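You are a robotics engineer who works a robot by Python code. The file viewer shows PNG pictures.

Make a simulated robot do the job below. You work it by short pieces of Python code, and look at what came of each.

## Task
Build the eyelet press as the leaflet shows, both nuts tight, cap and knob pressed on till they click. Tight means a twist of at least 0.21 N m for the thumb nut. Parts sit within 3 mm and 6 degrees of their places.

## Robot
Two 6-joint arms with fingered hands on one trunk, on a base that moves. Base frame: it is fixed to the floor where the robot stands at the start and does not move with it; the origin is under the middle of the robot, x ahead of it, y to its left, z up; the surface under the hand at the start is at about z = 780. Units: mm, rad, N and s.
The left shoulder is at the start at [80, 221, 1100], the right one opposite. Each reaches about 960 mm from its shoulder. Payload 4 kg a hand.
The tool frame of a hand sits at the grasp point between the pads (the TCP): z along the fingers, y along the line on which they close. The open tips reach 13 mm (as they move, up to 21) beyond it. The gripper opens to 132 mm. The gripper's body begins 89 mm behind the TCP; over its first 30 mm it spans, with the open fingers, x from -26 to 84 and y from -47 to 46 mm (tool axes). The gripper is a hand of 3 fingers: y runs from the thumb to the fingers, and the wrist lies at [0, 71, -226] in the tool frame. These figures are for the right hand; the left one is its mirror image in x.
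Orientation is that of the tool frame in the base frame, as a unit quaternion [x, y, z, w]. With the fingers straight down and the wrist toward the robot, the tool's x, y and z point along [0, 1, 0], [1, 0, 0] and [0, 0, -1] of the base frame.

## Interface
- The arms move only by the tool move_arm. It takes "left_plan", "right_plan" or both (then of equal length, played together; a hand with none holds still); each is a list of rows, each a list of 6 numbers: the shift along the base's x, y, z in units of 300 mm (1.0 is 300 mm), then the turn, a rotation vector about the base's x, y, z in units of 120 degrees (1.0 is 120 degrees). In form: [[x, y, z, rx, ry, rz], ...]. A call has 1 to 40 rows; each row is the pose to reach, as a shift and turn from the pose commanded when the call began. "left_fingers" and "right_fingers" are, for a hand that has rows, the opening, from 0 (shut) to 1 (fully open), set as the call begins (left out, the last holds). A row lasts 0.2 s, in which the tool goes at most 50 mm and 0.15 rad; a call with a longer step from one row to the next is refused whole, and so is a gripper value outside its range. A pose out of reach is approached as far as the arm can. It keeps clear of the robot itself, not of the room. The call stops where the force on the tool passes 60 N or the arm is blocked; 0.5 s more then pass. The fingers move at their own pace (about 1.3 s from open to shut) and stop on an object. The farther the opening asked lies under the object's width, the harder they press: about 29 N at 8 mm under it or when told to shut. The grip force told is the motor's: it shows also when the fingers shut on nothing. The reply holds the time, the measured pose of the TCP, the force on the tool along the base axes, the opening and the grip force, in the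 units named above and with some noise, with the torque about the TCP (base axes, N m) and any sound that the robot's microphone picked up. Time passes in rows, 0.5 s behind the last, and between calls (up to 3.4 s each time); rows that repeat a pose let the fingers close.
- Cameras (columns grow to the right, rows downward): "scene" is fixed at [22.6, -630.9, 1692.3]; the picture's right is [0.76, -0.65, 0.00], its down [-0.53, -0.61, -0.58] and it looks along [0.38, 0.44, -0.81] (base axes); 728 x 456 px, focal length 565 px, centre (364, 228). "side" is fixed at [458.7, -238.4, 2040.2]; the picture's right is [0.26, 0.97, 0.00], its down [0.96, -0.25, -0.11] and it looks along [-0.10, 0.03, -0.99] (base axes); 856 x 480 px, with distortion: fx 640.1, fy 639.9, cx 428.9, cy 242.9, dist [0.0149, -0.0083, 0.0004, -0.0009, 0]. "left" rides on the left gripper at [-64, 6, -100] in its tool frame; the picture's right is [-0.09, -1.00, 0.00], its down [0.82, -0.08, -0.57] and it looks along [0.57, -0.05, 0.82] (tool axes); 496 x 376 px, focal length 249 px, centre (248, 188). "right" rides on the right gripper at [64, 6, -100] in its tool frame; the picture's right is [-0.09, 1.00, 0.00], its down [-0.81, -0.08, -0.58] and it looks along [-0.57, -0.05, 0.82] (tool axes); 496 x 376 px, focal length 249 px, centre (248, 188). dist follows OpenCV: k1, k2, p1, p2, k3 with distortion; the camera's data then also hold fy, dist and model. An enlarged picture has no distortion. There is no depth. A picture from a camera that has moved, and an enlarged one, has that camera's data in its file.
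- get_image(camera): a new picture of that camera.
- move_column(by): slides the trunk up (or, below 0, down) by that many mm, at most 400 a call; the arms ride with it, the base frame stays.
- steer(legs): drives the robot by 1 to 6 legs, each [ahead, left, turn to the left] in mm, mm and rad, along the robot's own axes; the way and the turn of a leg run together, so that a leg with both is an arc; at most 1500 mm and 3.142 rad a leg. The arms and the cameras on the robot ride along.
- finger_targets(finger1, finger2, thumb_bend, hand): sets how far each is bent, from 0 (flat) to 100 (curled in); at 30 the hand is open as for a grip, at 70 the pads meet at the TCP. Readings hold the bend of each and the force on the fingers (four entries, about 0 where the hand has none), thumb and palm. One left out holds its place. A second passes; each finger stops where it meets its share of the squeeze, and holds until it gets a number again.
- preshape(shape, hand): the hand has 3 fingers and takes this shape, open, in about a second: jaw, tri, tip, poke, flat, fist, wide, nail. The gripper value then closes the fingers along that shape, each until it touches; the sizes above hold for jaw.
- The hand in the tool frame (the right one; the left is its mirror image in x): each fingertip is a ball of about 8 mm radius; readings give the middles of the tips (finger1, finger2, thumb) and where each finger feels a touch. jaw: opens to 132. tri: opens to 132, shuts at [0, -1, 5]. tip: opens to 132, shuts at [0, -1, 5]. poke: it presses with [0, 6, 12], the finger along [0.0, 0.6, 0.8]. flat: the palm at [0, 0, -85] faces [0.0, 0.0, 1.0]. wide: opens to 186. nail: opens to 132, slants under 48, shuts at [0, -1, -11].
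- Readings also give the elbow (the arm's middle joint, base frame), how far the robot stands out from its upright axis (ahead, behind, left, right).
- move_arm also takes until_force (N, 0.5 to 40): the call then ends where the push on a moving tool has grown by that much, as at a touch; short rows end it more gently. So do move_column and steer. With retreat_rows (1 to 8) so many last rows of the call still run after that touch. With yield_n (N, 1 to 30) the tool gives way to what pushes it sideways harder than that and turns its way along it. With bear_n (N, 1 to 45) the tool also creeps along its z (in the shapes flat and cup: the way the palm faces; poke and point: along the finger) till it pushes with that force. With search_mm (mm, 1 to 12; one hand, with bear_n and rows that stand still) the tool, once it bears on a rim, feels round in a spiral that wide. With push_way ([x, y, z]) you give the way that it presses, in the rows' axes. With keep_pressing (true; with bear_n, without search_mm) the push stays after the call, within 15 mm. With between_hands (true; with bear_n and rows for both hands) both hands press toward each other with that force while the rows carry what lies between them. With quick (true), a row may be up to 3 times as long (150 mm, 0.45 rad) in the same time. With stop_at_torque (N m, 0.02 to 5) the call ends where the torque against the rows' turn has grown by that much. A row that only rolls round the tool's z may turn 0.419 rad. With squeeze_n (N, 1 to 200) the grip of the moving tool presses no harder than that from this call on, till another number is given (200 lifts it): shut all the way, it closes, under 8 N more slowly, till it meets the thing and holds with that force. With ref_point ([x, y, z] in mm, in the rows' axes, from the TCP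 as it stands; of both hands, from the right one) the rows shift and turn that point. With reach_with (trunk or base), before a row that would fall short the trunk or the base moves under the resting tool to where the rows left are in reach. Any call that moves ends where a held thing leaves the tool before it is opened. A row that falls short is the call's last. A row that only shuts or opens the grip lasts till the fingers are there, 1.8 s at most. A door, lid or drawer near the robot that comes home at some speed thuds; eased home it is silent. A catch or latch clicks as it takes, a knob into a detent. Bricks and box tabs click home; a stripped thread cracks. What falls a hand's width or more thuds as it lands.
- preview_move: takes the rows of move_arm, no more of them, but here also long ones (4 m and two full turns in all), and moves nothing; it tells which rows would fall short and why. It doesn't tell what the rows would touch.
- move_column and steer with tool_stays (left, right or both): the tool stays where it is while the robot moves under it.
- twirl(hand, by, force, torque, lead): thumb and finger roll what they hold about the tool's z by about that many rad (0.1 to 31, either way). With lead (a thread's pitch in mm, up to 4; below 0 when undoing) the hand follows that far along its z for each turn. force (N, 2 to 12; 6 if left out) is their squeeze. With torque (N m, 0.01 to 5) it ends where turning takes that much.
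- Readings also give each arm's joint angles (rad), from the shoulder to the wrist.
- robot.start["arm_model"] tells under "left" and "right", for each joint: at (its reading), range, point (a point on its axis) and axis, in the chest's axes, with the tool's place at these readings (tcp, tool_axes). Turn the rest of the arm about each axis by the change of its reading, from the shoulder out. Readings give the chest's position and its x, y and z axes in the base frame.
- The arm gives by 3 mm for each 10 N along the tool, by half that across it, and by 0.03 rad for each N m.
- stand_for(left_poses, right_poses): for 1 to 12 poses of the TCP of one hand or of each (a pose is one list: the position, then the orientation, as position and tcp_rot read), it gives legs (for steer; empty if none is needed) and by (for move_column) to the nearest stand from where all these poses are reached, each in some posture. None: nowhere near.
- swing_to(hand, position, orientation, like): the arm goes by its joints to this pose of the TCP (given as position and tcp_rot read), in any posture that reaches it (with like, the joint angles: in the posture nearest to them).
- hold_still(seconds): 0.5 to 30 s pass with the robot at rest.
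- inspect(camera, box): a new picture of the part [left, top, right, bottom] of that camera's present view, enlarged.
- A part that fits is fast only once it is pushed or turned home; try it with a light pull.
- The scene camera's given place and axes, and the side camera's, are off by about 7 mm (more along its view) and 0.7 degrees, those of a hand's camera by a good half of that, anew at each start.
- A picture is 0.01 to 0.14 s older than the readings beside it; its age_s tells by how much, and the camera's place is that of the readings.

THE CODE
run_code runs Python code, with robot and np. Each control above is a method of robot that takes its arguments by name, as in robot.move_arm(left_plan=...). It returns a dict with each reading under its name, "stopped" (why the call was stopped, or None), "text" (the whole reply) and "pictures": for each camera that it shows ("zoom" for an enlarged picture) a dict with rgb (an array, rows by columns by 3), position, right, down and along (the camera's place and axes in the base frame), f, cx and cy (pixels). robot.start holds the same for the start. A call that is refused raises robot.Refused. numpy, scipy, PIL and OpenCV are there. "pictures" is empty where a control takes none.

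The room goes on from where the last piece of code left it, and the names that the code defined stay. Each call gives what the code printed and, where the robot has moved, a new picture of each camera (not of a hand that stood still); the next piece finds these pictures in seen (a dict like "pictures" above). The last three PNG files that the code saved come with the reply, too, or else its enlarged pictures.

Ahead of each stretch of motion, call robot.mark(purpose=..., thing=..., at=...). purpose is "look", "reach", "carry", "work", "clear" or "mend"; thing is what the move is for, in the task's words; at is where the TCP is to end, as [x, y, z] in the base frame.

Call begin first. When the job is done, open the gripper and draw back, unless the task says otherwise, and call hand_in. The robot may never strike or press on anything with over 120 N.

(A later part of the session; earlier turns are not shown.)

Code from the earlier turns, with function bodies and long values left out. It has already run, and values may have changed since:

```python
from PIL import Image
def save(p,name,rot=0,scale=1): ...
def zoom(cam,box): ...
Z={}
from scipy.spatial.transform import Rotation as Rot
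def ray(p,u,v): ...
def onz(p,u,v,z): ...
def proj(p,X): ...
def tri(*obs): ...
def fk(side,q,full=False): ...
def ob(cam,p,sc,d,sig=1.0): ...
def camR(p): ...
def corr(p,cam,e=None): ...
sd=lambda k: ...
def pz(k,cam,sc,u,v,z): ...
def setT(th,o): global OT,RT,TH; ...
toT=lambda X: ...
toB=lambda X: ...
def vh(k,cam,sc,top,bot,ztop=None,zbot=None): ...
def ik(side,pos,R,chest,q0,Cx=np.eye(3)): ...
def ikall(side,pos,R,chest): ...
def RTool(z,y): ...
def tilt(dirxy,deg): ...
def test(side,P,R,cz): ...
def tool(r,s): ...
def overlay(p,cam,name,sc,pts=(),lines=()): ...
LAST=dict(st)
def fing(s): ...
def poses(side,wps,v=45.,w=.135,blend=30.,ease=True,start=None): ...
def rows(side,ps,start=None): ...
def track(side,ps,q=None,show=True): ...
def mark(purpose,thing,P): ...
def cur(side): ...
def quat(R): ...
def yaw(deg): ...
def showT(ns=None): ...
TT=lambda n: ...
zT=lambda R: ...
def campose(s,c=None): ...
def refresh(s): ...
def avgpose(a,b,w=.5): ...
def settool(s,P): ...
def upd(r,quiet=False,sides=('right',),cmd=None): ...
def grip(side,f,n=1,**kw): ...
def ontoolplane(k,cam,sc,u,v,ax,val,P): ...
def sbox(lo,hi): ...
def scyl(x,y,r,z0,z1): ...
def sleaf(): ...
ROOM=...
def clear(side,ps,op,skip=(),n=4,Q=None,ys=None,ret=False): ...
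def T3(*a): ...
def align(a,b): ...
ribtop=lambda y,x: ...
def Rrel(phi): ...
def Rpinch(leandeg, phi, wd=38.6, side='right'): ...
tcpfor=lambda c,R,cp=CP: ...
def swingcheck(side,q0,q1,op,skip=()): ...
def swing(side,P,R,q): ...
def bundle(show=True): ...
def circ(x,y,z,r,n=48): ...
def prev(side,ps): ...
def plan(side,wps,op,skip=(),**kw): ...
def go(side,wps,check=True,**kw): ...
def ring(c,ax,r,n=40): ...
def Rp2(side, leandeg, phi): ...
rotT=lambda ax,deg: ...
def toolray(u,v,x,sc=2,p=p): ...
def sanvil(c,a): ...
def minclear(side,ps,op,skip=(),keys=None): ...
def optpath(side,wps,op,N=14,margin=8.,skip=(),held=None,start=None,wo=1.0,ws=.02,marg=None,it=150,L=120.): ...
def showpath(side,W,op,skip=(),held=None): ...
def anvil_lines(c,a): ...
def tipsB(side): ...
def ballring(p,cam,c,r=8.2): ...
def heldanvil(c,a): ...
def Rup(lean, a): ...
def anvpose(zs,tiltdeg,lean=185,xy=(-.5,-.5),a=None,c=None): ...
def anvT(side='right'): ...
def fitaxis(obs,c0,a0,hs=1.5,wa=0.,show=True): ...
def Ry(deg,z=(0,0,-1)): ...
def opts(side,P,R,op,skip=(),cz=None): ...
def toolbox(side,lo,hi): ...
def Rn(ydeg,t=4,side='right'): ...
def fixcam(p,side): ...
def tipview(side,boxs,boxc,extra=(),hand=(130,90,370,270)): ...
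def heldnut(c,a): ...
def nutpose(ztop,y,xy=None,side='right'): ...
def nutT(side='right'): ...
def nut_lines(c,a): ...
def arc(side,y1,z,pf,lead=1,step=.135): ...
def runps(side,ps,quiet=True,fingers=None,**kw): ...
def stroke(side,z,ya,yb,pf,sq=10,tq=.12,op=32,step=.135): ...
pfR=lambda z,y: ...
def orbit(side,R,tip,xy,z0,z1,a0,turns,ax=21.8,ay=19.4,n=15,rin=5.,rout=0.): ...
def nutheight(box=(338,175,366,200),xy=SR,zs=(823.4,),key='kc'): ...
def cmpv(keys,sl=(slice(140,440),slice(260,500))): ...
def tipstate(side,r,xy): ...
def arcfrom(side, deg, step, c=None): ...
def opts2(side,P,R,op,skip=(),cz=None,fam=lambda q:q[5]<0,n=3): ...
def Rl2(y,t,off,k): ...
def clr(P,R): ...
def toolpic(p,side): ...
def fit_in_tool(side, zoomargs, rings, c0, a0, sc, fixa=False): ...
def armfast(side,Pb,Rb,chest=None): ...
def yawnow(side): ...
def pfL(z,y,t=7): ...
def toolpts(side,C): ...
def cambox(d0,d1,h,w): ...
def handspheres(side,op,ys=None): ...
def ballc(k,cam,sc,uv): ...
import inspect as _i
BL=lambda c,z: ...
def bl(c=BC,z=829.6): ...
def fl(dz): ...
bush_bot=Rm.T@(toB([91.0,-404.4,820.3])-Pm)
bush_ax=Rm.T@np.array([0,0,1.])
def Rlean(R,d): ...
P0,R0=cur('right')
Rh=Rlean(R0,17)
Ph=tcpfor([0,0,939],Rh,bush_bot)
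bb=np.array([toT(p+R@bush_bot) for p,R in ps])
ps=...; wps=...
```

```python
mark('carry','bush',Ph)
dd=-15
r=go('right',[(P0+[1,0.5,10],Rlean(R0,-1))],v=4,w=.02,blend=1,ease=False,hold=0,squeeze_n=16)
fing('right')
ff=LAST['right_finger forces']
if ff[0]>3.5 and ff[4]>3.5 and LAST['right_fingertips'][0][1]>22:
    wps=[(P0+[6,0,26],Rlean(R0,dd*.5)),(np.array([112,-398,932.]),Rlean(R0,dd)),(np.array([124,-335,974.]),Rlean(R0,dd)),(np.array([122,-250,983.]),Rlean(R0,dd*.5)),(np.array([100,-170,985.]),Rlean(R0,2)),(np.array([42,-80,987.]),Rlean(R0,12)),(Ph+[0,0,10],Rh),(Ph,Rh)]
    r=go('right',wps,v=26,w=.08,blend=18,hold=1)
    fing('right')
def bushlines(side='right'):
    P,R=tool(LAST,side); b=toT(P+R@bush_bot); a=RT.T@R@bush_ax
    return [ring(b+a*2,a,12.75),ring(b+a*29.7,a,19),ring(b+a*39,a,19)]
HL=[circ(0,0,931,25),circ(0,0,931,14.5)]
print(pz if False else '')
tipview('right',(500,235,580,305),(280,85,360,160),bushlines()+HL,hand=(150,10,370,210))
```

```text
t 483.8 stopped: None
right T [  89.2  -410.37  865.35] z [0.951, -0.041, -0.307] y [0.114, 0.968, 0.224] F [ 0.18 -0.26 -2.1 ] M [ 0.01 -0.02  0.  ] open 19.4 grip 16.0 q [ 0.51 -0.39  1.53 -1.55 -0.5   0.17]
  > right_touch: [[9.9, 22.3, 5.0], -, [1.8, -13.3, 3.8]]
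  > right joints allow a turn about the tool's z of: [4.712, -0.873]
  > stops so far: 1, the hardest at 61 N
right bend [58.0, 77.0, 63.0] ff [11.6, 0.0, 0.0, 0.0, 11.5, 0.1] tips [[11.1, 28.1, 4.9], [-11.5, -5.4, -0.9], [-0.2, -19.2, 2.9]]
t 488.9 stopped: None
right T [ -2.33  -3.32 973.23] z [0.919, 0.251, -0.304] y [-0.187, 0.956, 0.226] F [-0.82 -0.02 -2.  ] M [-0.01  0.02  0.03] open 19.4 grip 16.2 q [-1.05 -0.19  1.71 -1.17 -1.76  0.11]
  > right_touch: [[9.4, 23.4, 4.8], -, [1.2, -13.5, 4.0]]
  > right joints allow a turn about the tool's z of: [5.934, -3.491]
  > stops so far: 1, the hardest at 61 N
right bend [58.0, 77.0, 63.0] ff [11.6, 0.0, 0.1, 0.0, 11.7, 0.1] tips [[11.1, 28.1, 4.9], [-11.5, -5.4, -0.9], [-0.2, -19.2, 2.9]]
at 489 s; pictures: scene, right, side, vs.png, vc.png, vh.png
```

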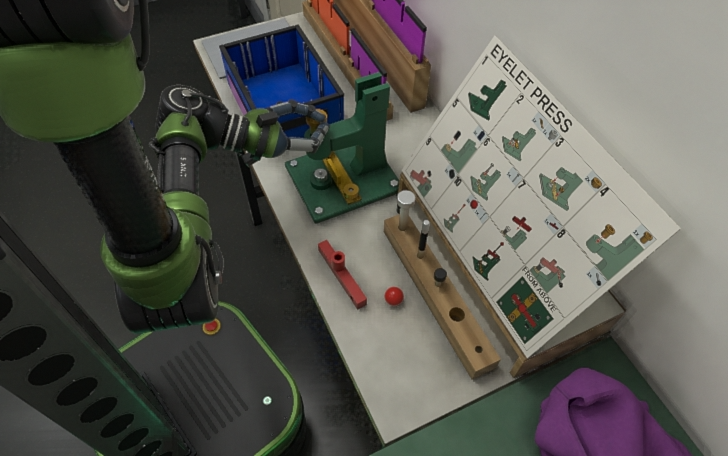

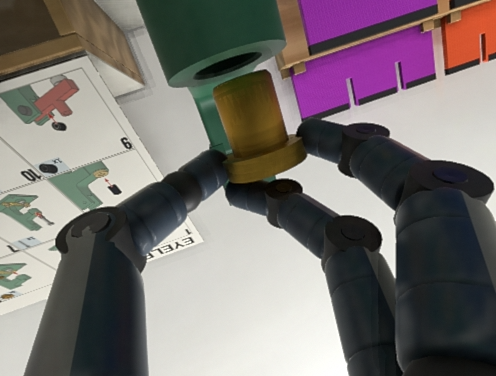

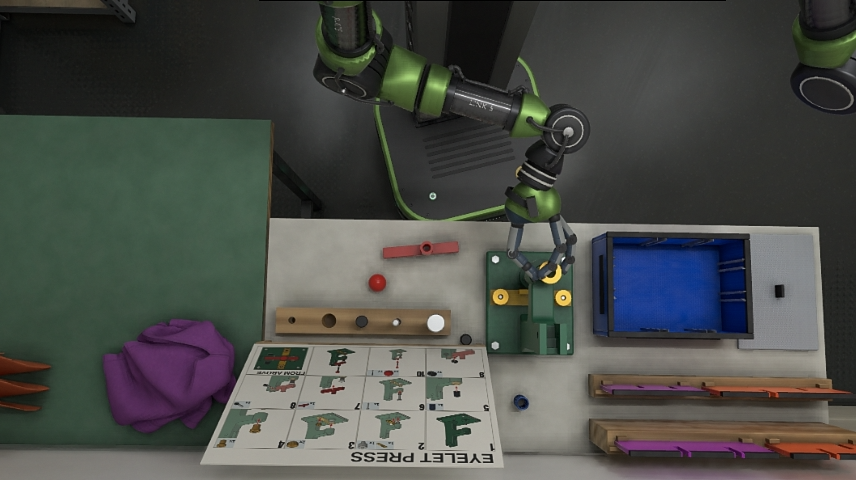

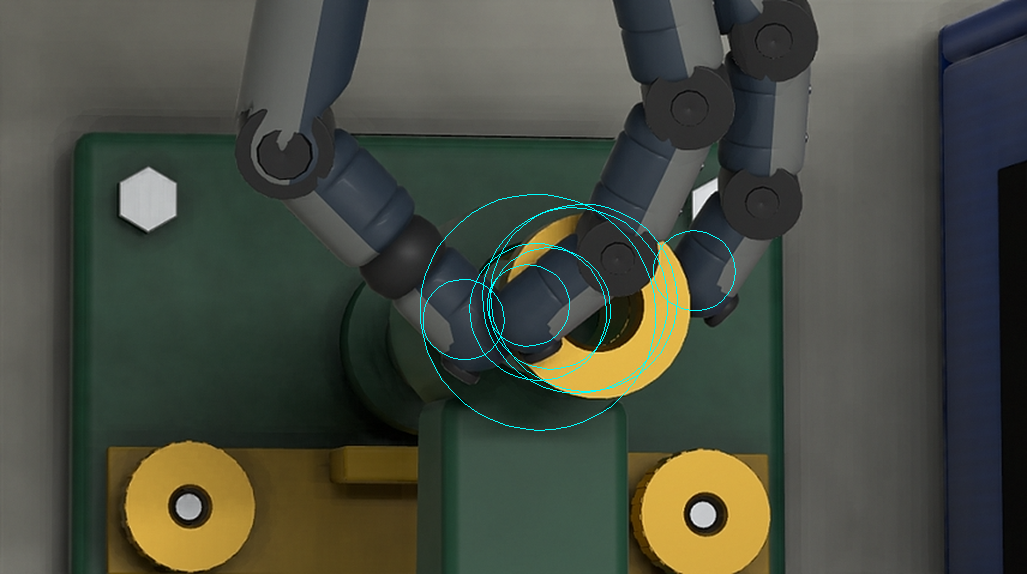

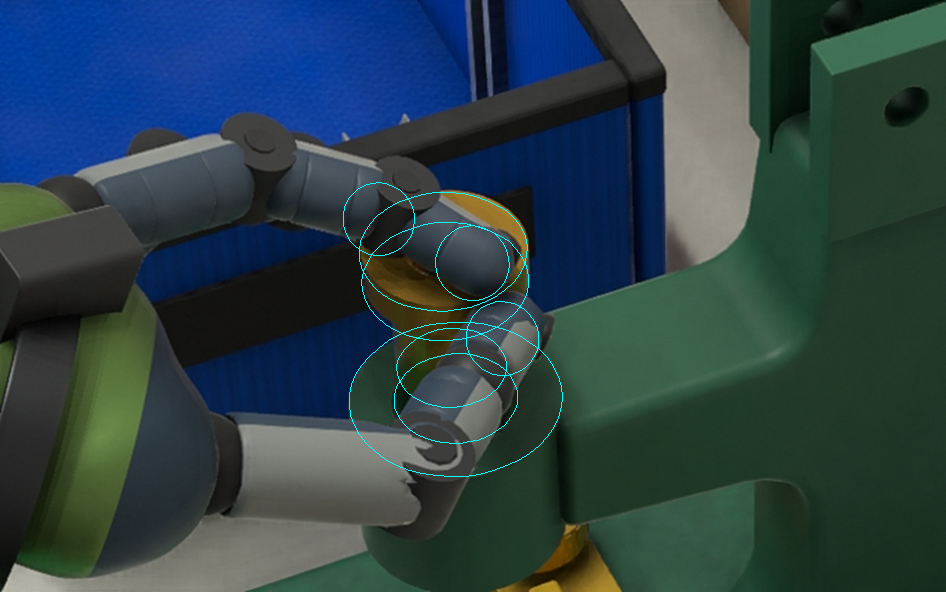

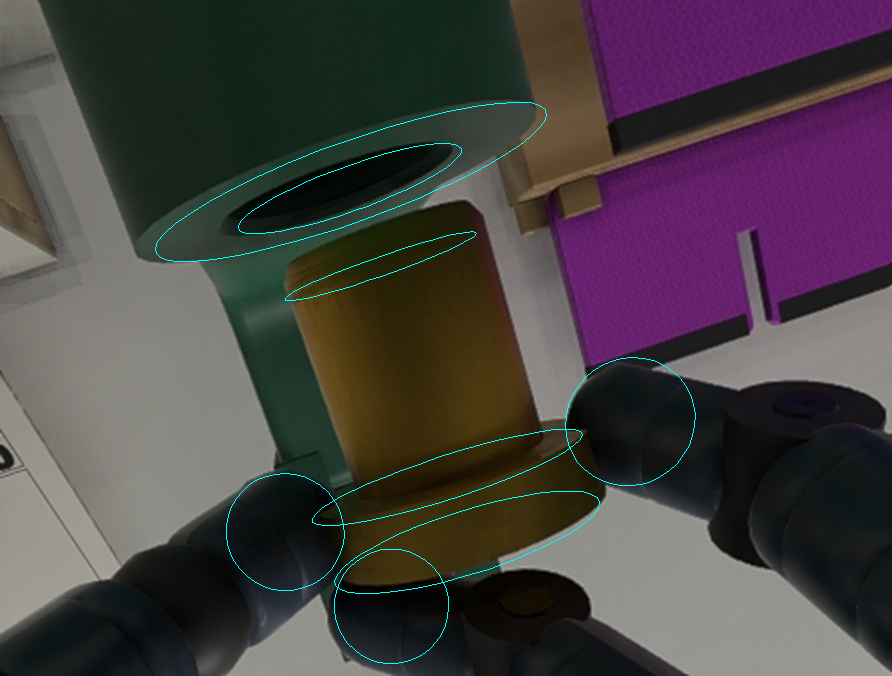

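```python
P,R=tool(LAST,'right'); b=toT(P+R@bush_bot); print(b)
P0,R0=cur('right')
d=np.array([-b[0]-1.0,-b[1]-2.2,0]); print(d)
r=go('right',[(P0+d+[0,0,-3.5],R0)],v=2.5,blend=1,ease=False,hold=1)
P,R=tool(LAST,'right'); print(toT(P+R@bush_bot))
tipview('right',(500,235,580,305),None,bushlines()+HL,hand=(150,10,370,210))
```

```text
[ -0.18   0.76 938.5 ]
[-0.82 -2.96  0.  ]
t 489.6 stopped: None
right T [ -2.55  -7.39 970.64] z [0.919, 0.251, -0.304] y [-0.186, 0.956, 0.226] F [-0.23 -0.68 -1.4 ] M [-0.02 -0.01  0.01] open 19.4 grip 15.9 q [-1.04 -0.2   1.72 -1.17 -1.75  0.12]
  > right_touch: [[10.2, 23.5, 5.2], -, [1.2, -12.8, 4.3]]
  > right joints allow a turn about the tool's z of: [2.793, -3.491]
  > stops so far: 1, the hardest at 61 N
[ -0.91  -2.11 934.99]
at 490 s; pictures: scene, right, side, vs.png, vh.png
```

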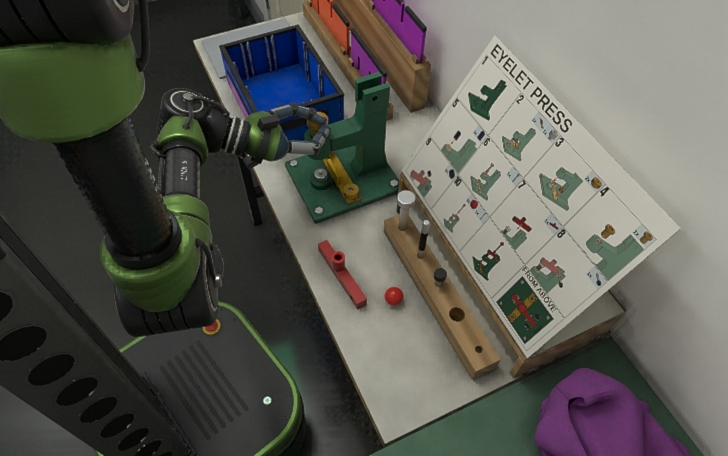

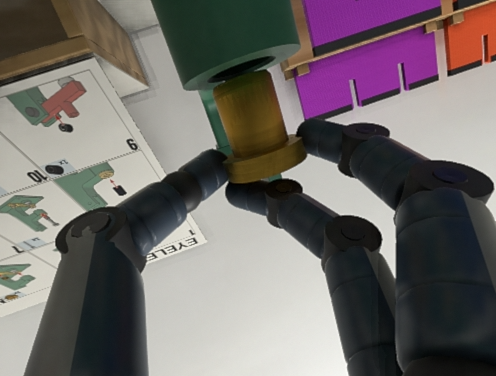

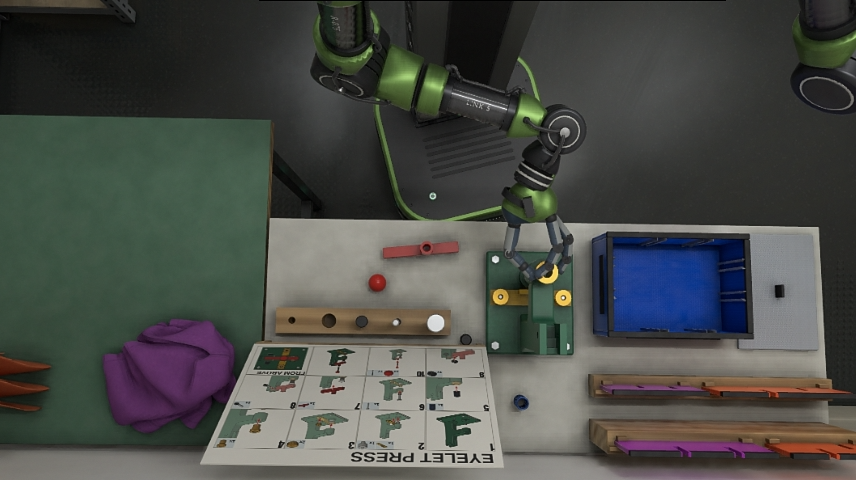

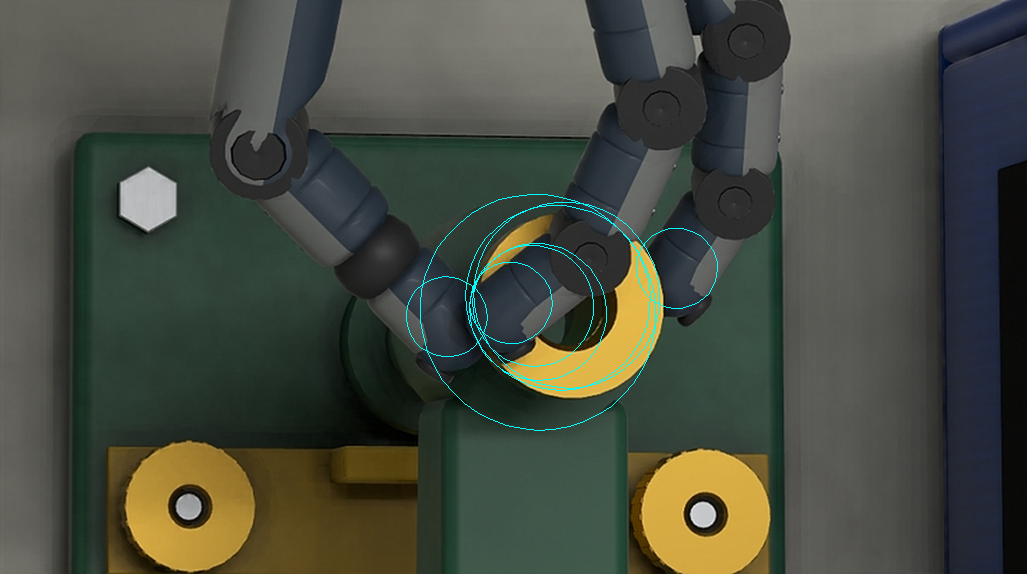

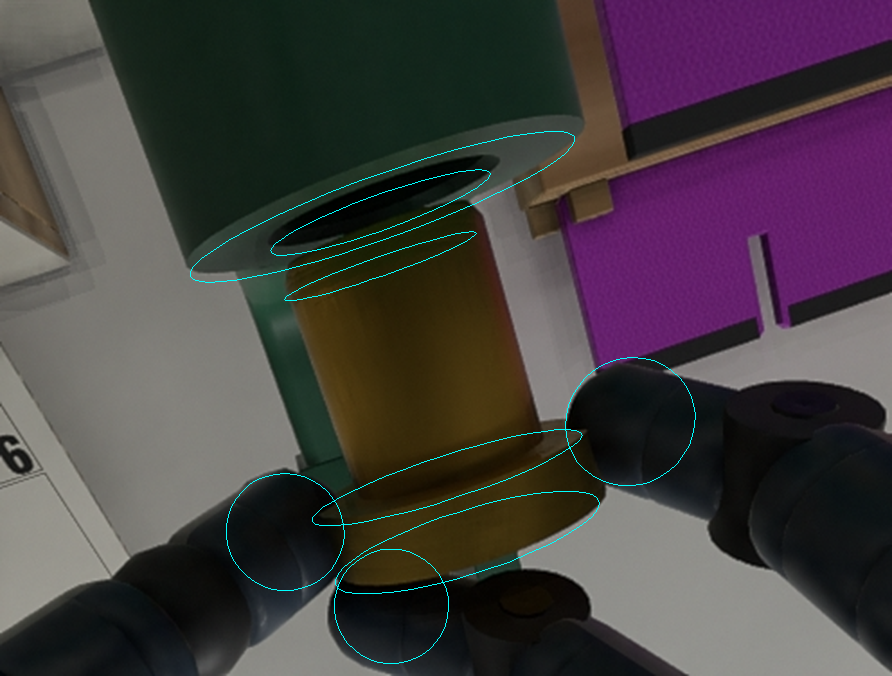

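```python
P0,R0=cur('right')
mark('carry','bush',P0+[-0.5,1.2,-26])
r=go('right',[(P0+[-0.5,1.1,-3],R0),(P0+[-0.5,1.1,-28],R0)],v=3,blend=1,ease=False,until_force=3.5)
fing('right')
P,R=tool(LAST,'right'); print(toT(P+R@bush_bot))
tipview('right',(500,235,580,305),None,bushlines()+HL,hand=(150,40,370,240))
```

```text
t 492.0 stopped: None
right T [ -2.94  -8.16 942.73] z [0.919, 0.251, -0.303] y [-0.186, 0.956, 0.226] F [-0.77  0.93  0.5 ] M [0.03 0.02 0.02] open 19.3 grip 15.8 q [-1.05 -0.19  1.62 -1.15 -1.72  0.2 ]
  > right_touch: [[10.5, 22.1, 5.5], -, [2.3, -13.0, 3.9]]
  > right joints allow a turn about the tool's z of: [2.793, -3.142]
  > stops so far: 1, the hardest at 61 N
right bend [58.0, 77.0, 63.0] ff [13.3, 0.0, 0.0, 0.0, 11.6, 0.0] tips [[11.1, 28.1, 4.9], [-11.5, -5.4, -0.9], [-0.2, -19.2, 2.9]]
[ -1.31  -1.59 907.02]
at 492 s; pictures: scene, right, side, vs.png, vh.png
```

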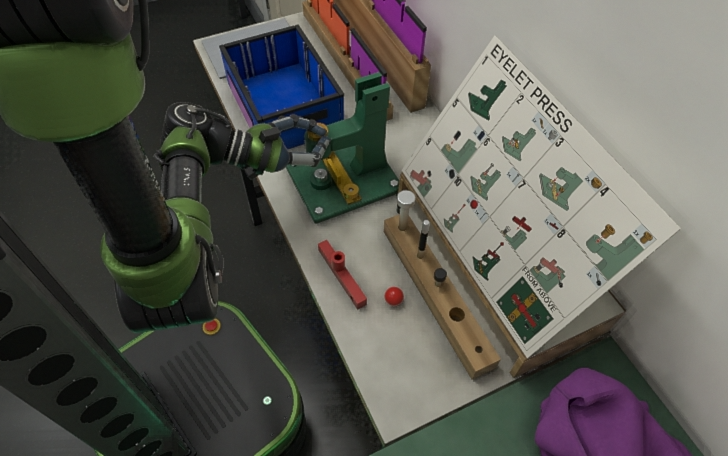

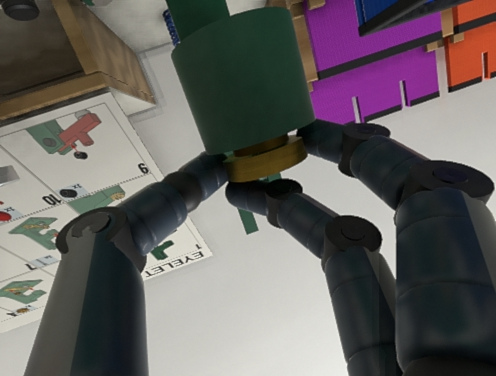

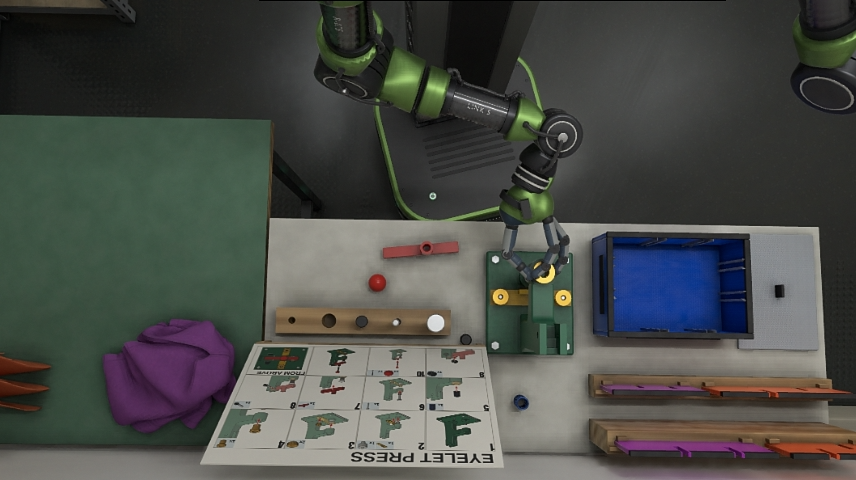

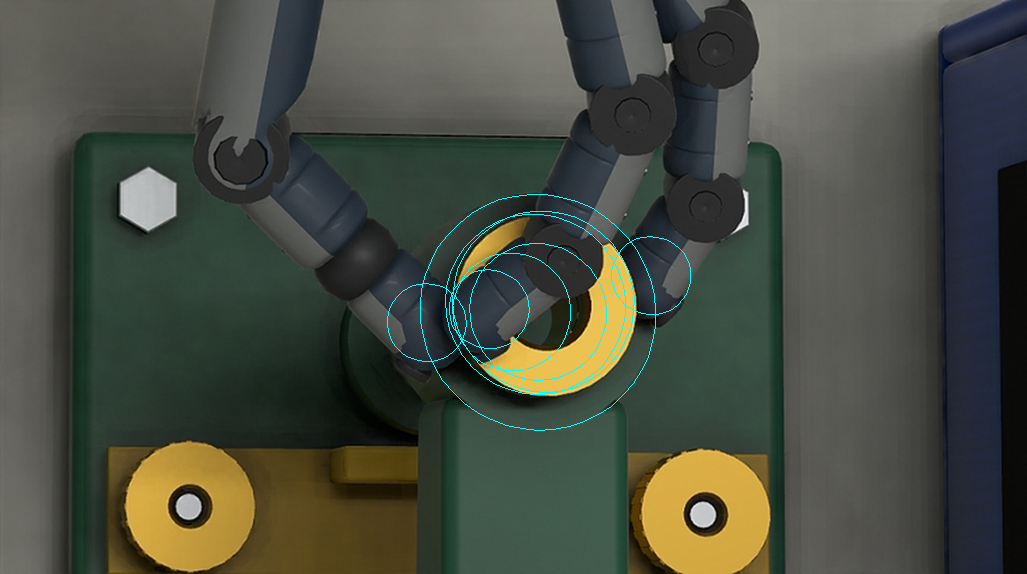

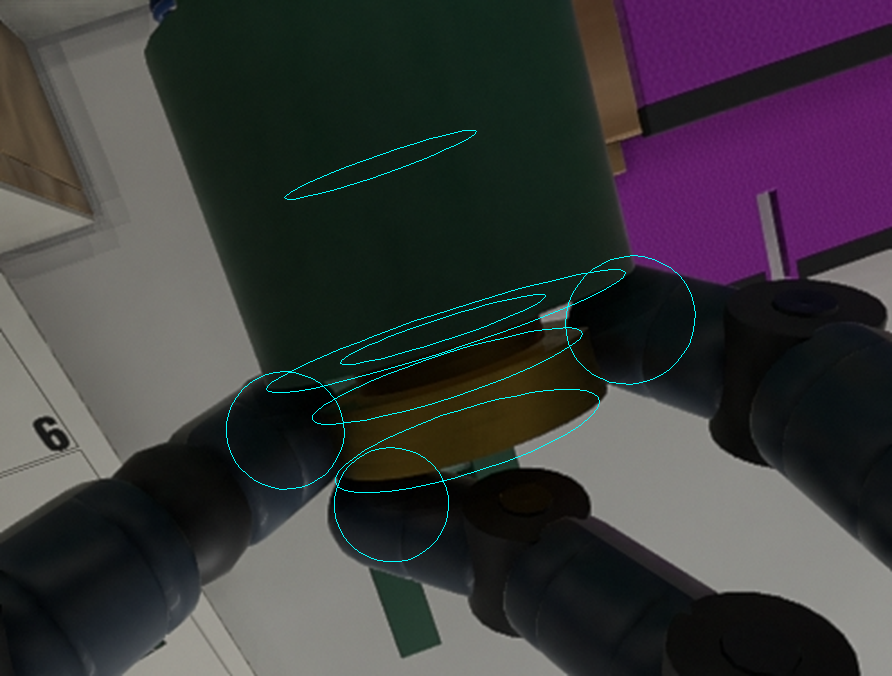

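```python
P0,R0=cur('right')
mark('clear','bush',P0+[-8,0,18])
r=go('right',[(P0+[0,0,0.5],R0)],v=2.5,blend=1,ease=False,fingers=54/132,hold=1,quiet=True)
r=go('right',[(P0+[-6,-1,18],R0)],v=9,blend=1,ease=False)
fing('right')
tipview('right',(500,235,580,305),(280,95,360,170),[circ(0,0,931,19),circ(0,0,940.3,19)],hand=(130,0,350,200))
p=zoom('side',(495,380,547,424)); Z['s_spr']=p; overlay(p,'side','/tmp/sp.png',1.0,lines=[circ(242,-18,781,13)])
```

```text
t 494.9 stopped: None
right T [ -9.63  -9.54 961.43] z [0.919, 0.252, -0.304] y [-0.187, 0.956, 0.226] F [-0.05  0.19 -0.2 ] M [-0.03 -0.02  0.01] open 53.3 grip 0.0 q [-1.07 -0.21  1.69 -1.16 -1.75  0.15]
  > right joints allow a turn about the tool's z of: [5.76, -3.491]
  > stops so far: 1, the hardest at 61 N
right bend [54.0, 54.0, 54.0] ff [0.2, 0.0, 0.0, 0.0, 0.1, 0.0] tips [[11.5, 34.9, 5.1], [-12.2, 34.1, 5.4], [-0.1, -36.1, 3.9]]
at 495 s; pictures: scene, right, side, vc.png, vh.png, sp.png
```

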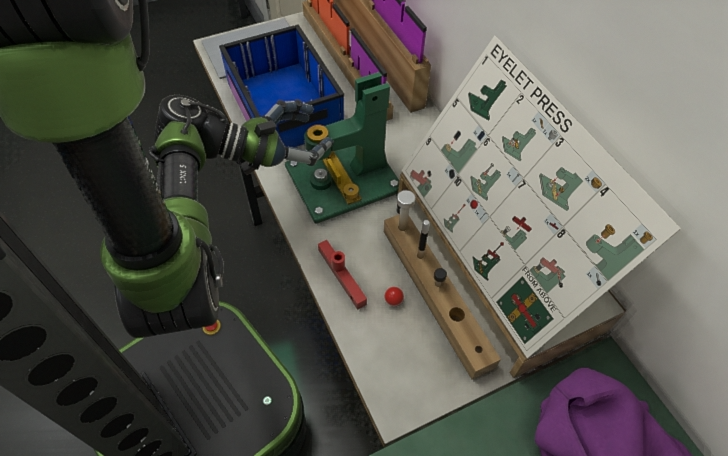

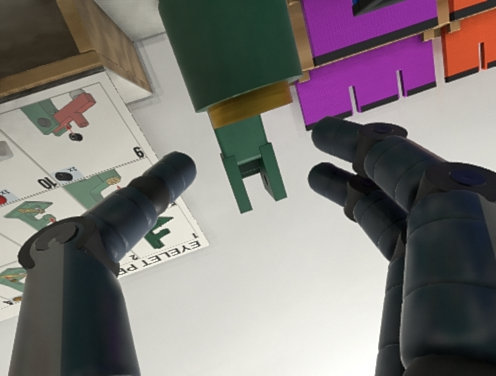

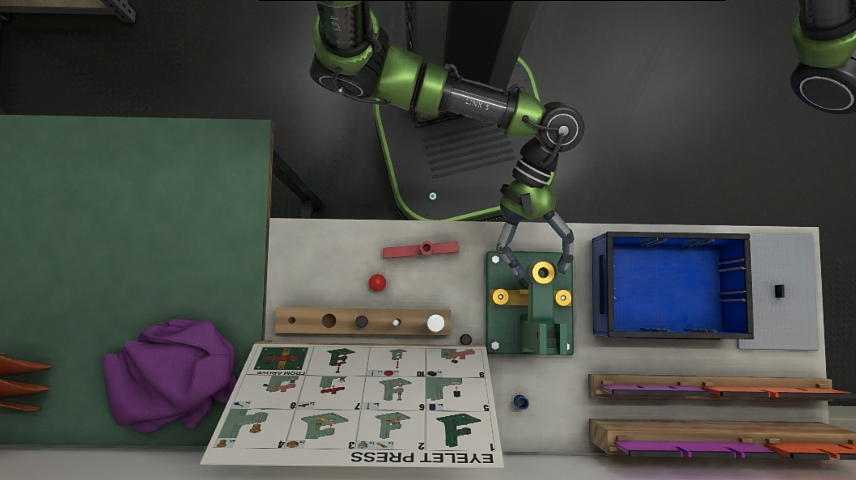

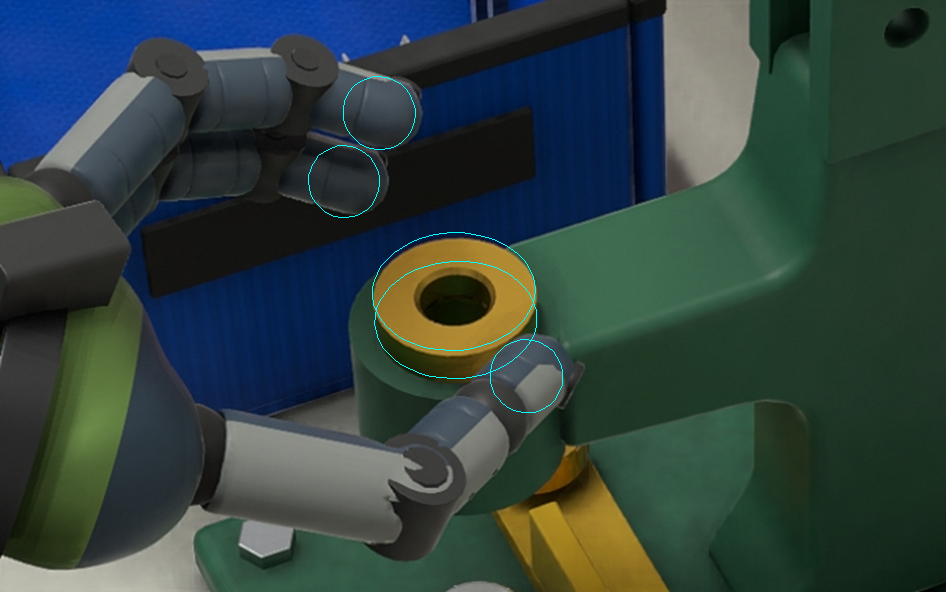

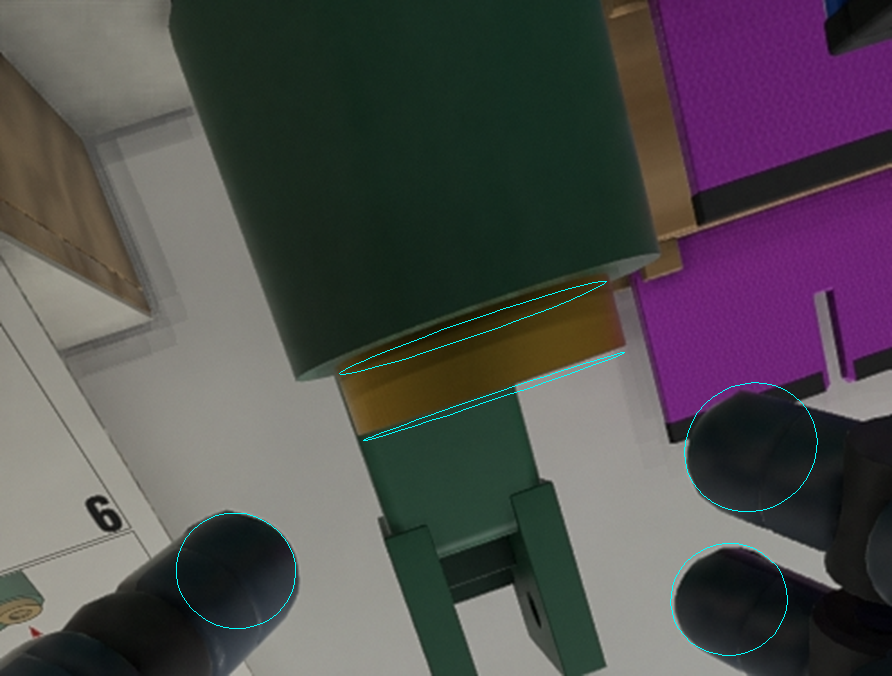

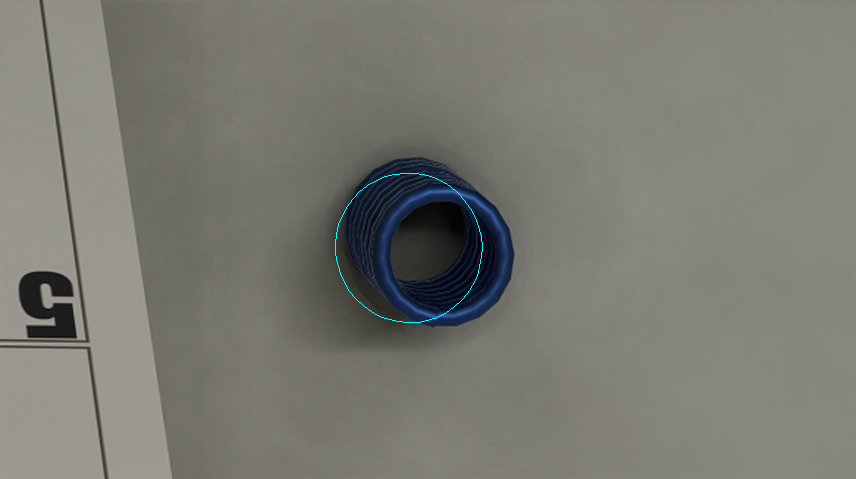

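```python
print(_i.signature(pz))
p=Z['s_spr']
def pzT(p,cam,uv,z):
    q=corr(p,cam); d=np.array(q['along'])+np.array(q['right'])*(uv[0]-q['cx'])/q['f']+np.array(q['down'])*(uv[1]-q['cy'])/q['f']; o=np.array(q['position']); return toT(o+d*(z-o[2])/d[2])
print(pzT(p,'side',(413,225),782.5))
for z in (805,810,815,820,825): print(z,pzT(p,'side',(445,256.5),z), np.linalg.norm(pzT(p,'side',(514,256.5),z)-pzT(p,'side',(376,256.5),z)))
for nm,box in (('l1',(395,395,500,470)),('l2',(375,340,495,420)),('l3',(230,340,385,440))):
    q=zoom('side',box); Image.fromarray(q['rgb'].astype(np.uint8)).rotate(180).resize((1280,720),Image.LANCZOS).save(f'/tmp/{nm}.png')
```

```text
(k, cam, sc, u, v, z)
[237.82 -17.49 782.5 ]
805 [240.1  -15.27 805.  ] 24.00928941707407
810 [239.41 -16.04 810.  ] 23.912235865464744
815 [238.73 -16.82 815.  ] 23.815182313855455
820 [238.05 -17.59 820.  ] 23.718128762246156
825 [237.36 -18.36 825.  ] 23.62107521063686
at 495 s; pictures: l1.png, l2.png, l3.png
```

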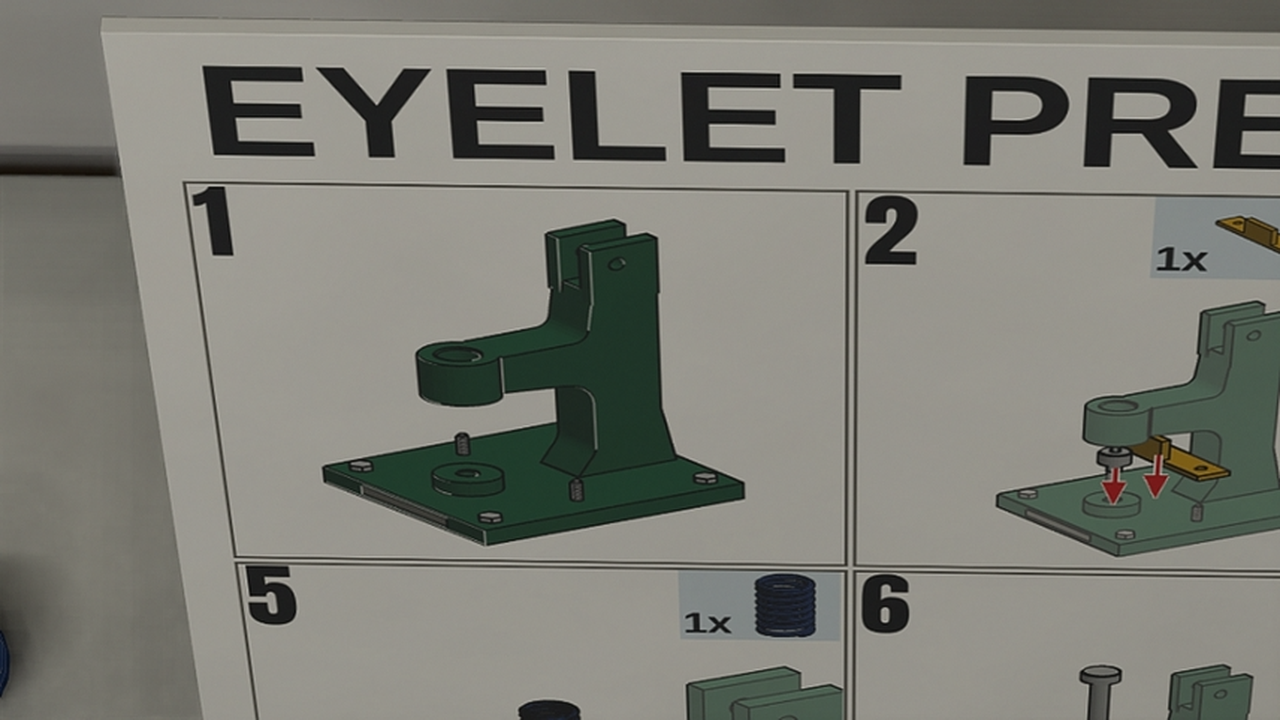

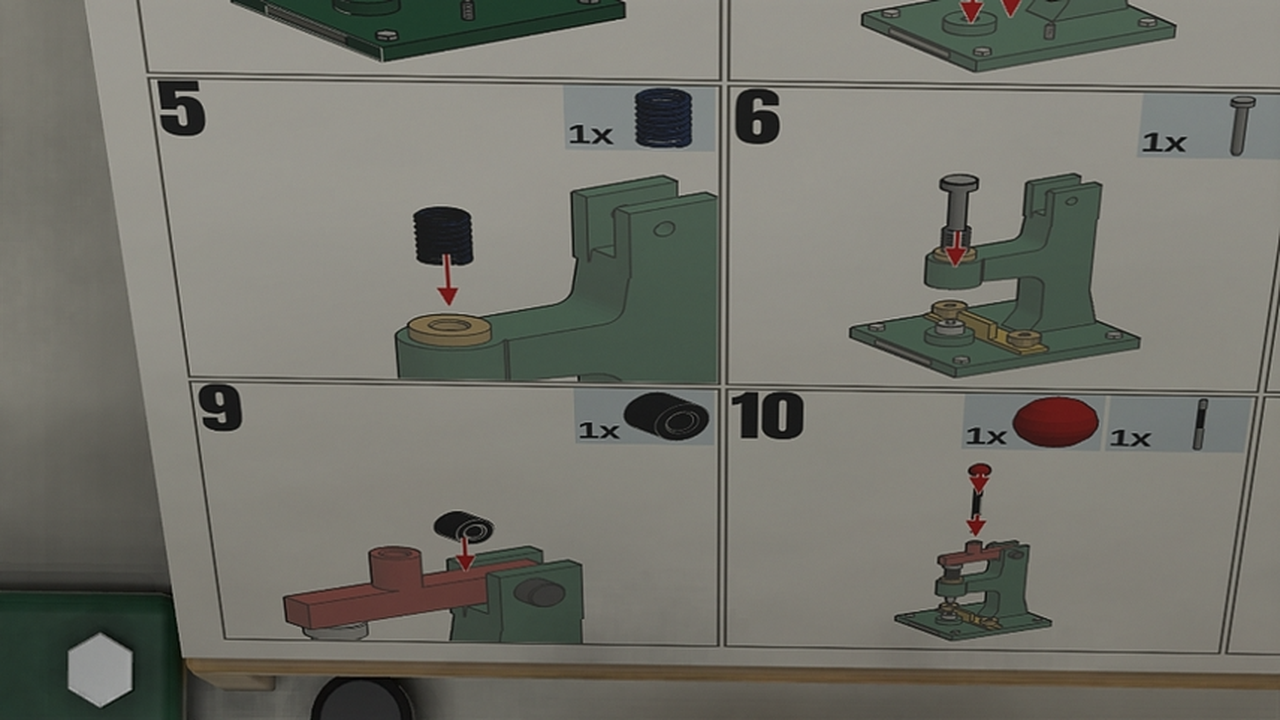

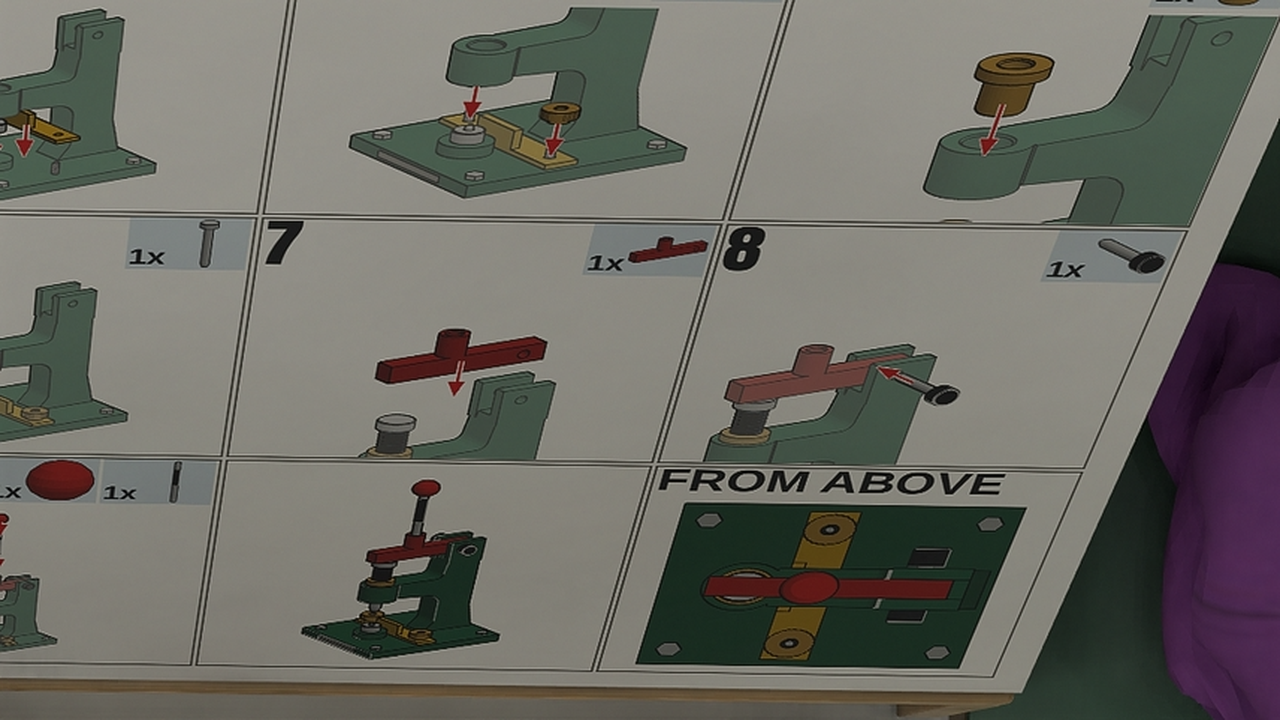

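```python
SPR=np.array([237.9,-17.5]); 
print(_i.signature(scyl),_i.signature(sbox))
print([c.cell_contents for c in ROOM['knob'].__closure__],[c.cell_contents for c in ROOM['anvil'].__closure__])
for cz in (1489,1400):
  for y in (90,110,130,150,170,250,280):
    R=Ry(y); P=tcpfor([SPR[0],SPR[1],806],R,np.array([0,0,4.5]))
    Ph=tcpfor([0,0,964],R,np.array([0,0,4.5]))
    print(cz,y,opts2('right',P,R,50,cz=cz,skip=('table',),n=2),'|',opts2('right',Ph,R,50,cz=cz,n=1))
```

```text
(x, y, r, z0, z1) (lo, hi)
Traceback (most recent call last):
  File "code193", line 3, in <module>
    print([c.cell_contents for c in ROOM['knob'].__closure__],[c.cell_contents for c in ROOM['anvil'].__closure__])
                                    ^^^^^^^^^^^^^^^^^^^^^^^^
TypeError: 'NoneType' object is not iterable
at 495 s; pictures: none, as the robot has not moved
```

```python
ROOM['bushon']=scyl(0,0,19,930,939.3)
for cz in (1489,1400):
  for y in (90,110,130,150,170,250,280):
    R=Ry(y); P=tcpfor([SPR[0],SPR[1],806],R,np.array([0,0,4.5]))
    Ph=tcpfor([0,0,964],R,np.array([0,0,4.5]))
    print(cz,y,opts2('right',P,R,50,cz=cz,skip=('table',),n=2),'|',opts2('right',Ph,R,50,cz=cz,n=1))
```

```text
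1489 90 ('no ik', [('col', 15.4, 'cam'), ('leg', 18.0, 'th')]) | ('no ik', [('bushon', 20.1, 'thtip')])
1489 110 ('no ik', [('leg', 21.3, 'th'), ('col', 23.6, 'cam')]) | ('no ik', [('bushon', 20.1, 'thtip')])
1489 130 ('no ik', [('leaf', 13.1, 'cam'), ('fork', 14.3, 'wrist')]) | ([-0.66, 0.14, 1.74, -0.74, -1.96, -1.6], [('bushon', 20.1, 'thtip')])
1489 150 ('no ik', [('fork', -2.2, 'wrist'), ('leaf', 4.6, 'cam')]) | ([-0.67, 0.08, 1.82, -0.71, -1.75, -1.87], [('bushon', 20.1, 'thtip')])
1489 170 ([-0.28, 0.62, 0.53, -0.69, -0.72, -1.99], [('fork', -9.7, 'wrist'), ('col', 18.1, 'wrist')]) | ([-0.65, 0.02, 1.89, -0.61, -1.55, -2.15], [('bushon', 20.1, 'thtip')])
1489 250 ([-0.11, 0.67, 0.45, 0.76, -0.77, 1.83], [('leaf', -30.6, 'wrist'), ('wall', 16.3, 'cam')]) | ([-0.41, -0.05, 1.96, 0.35, -1.31, 2.62], [('bushon', 20.1, 'thtip')])
1489 280 ('no ik', [('leaf', -45.3, 'wrist'), ('wall', 11.0, 'cam')]) | ([-0.34, 0.02, 1.89, 0.62, -1.57, 2.12], [('bushon', 20.1, 'thtip')])
1400 90 ('no ik', [('col', 15.4, 'cam'), ('leg', 18.0, 'th')]) | ('no ik', [('bushon', 20.1, 'thtip')])
1400 110 ([-0.31, 0.82, 0.45, -0.68, -1.49, -1.2], [('fork', 10.5, 'fore'), ('leg', 21.3, 'th')]) | ('no ik', [('bushon', 20.1, 'thtip')])
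1400 130 ([-0.32, 0.66, 0.75, -0.71, -1.38, -1.55], [('fork', -8.0, 'fore'), ('leaf', 13.1, 'cam')]) | ('no ik', [('bushon', 20.1, 'thtip')])
1400 150 ([-0.3, 0.55, 0.93, -0.66, -1.21, -1.89], [('fork', -16.3, 'fore'), ('leaf', 4.6, 'cam')]) | ([-0.67, 0.16, 1.99, -0.76, -1.94, -2.05], [('bushon', 20.1, 'thtip')])
1400 170 ([-0.28, 0.48, 1.05, -0.52, -1.04, -2.27], [('fork', -17.3, 'fore'), ('col', 18.1, 'wrist')]) | ([-0.65, 0.1, 2.07, -0.62, -1.76, -2.3], [('bushon', 20.1, 'thtip')])
1400 250 ([-0.11, 0.5, 1.02, 0.57, -1.09, 2.14], [('leaf', -30.6, 'wrist'), ('wall', 16.3, 'cam')]) | ([-0.41, 0.04, 2.14, 0.34, -1.56, 2.71], [('bushon', 20.1, 'thtip')])
1400 280 ([-0.08, 0.64, 0.79, 0.71, -1.35, 1.62], [('leaf', -45.3, 'wrist'), ('wall', 11.0, 'cam')]) | ([-0.34, 0.11, 2.06, 0.64, -1.78, 2.27], [('bushon', 20.1, 'thtip')])
at 495 s; pictures: none, as the robot has not moved
```

```python
def Ryt(psi,t,s=0):
    # y toward psi (level), hand tilted t about its y (t>0: camera side goes down for the right hand), then s about x
    R=Ry(psi); return R@Rot.from_euler('y',t,degrees=True).as_matrix()@Rot.from_euler('x',s,degrees=True).as_matrix()
print(RT.T@Ryt(170,20)[:,2])
import time; t0=time.time()
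res=[]
for side in('right','left'):
  for cz in (1489,1440,1390):
    for psi in range(0,360,15):
      for t in(-40,-30,-20,-10,0,10,20,30,40):
        R=Ryt(psi,t); P=tcpfor([SPR[0],SPR[1],806],R,np.array([0,0,4.5]))
        o=clear(side,[(toB(P),R)],46,('table',),ret=True)
        if o[0][1][0]<8: continue
        q,c=opts2(side,P,R,46,cz=cz,skip=('table',),n=2,fam=lambda q:True)
        if q!='no ik': res.append((c[0][1],side,cz,psi,t,q,c))
res.sort(key=lambda a:-a[0])
for x in res[:40]: print(x[1:])
print(time.time()-t0)
```

```text
[-0.06 -0.34 -0.94]
('left', 1390, 165, 20, [-0.37, 0.79, 0.5, -2.54, 0.7, -0.39], [('div2', 12.7, 'cam'), ('fork', 19.8, 'fore')])
('right', 1390, 135, 10, [-0.33, 0.9, 0.32, -0.75, -1.32, -1.59], [('fork', 12.5, 'fore'), ('leaf', 24.7, 'cam')])
('left', 1390, 120, 0, [-0.42, 0.93, 0.25, -2.41, 0.85, -1.3], [('fork', 11.6, 'fore'), ('wall', 22.3, 'cam')])
('left', 1390, 90, -10, [-0.4, 0.85, 0.41, -2.38, 1.12, -1.79], [('fork', 9.8, 'fore'), ('leg', 18.5, 'th')])
('right', 1390, 105, 0, [-0.31, 0.84, 0.45, -0.66, -1.55, -1.15], [('fork', 9.7, 'fore'), ('col', 19.4, 'cam')])
('left', 1390, 75, -20, [-0.38, 0.72, 0.62, -2.35, 1.25, -2.08], [('col', 8.9, 'wrist'), ('fork', 9.2, 'wrist')])
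('left', 1390, 150, 10, [-0.4, 0.84, 0.44, -2.56, 0.74, -0.65], [('fork', 8.5, 'fore'), ('div2', 36.3, 'cam')])
('right', 1390, 120, 0, [-0.32, 0.71, 0.69, -0.7, -1.48, -1.42], [('fork', -1.8, 'fore'), ('leaf', 23.9, 'cam')])
('right', 1440, 135, 0, [-0.31, 0.71, 0.54, -0.74, -1.2, -1.51], [('fork', -2.1, 'fore'), ('leaf', 8.5, 'cam')])
('right', 1390, 165, 20, [-0.37, 0.8, 0.47, -0.81, -1.17, -2.07], [('fork', -3.8, 'fore'), ('col', 30.4, 'fore')])
('left', 1390, 135, 0, [-0.44, 0.78, 0.56, -2.61, 0.82, -0.88], [('fork', -4.4, 'fore'), ('col', 30.4, 'wrist')])
('right', 1390, 150, 10, [-0.33, 0.71, 0.67, -0.73, -1.28, -1.9], [('fork', -7.0, 'fore'), ('leaf', 20.2, 'cam')])
('right', 1390, 180, 30, [-0.42, 0.84, 0.34, -0.93, -1.07, -2.22], [('fork', -7.1, 'fore'), ('div1', 11.2, 'wrist')])
('right', 1390, 135, 0, [-0.31, 0.62, 0.85, -0.7, -1.37, -1.66], [('fork', -12.9, 'fore'), ('leaf', 8.5, 'cam')])
335.1667220592499
at 495 s; pictures: none, as the robot has not moved
```

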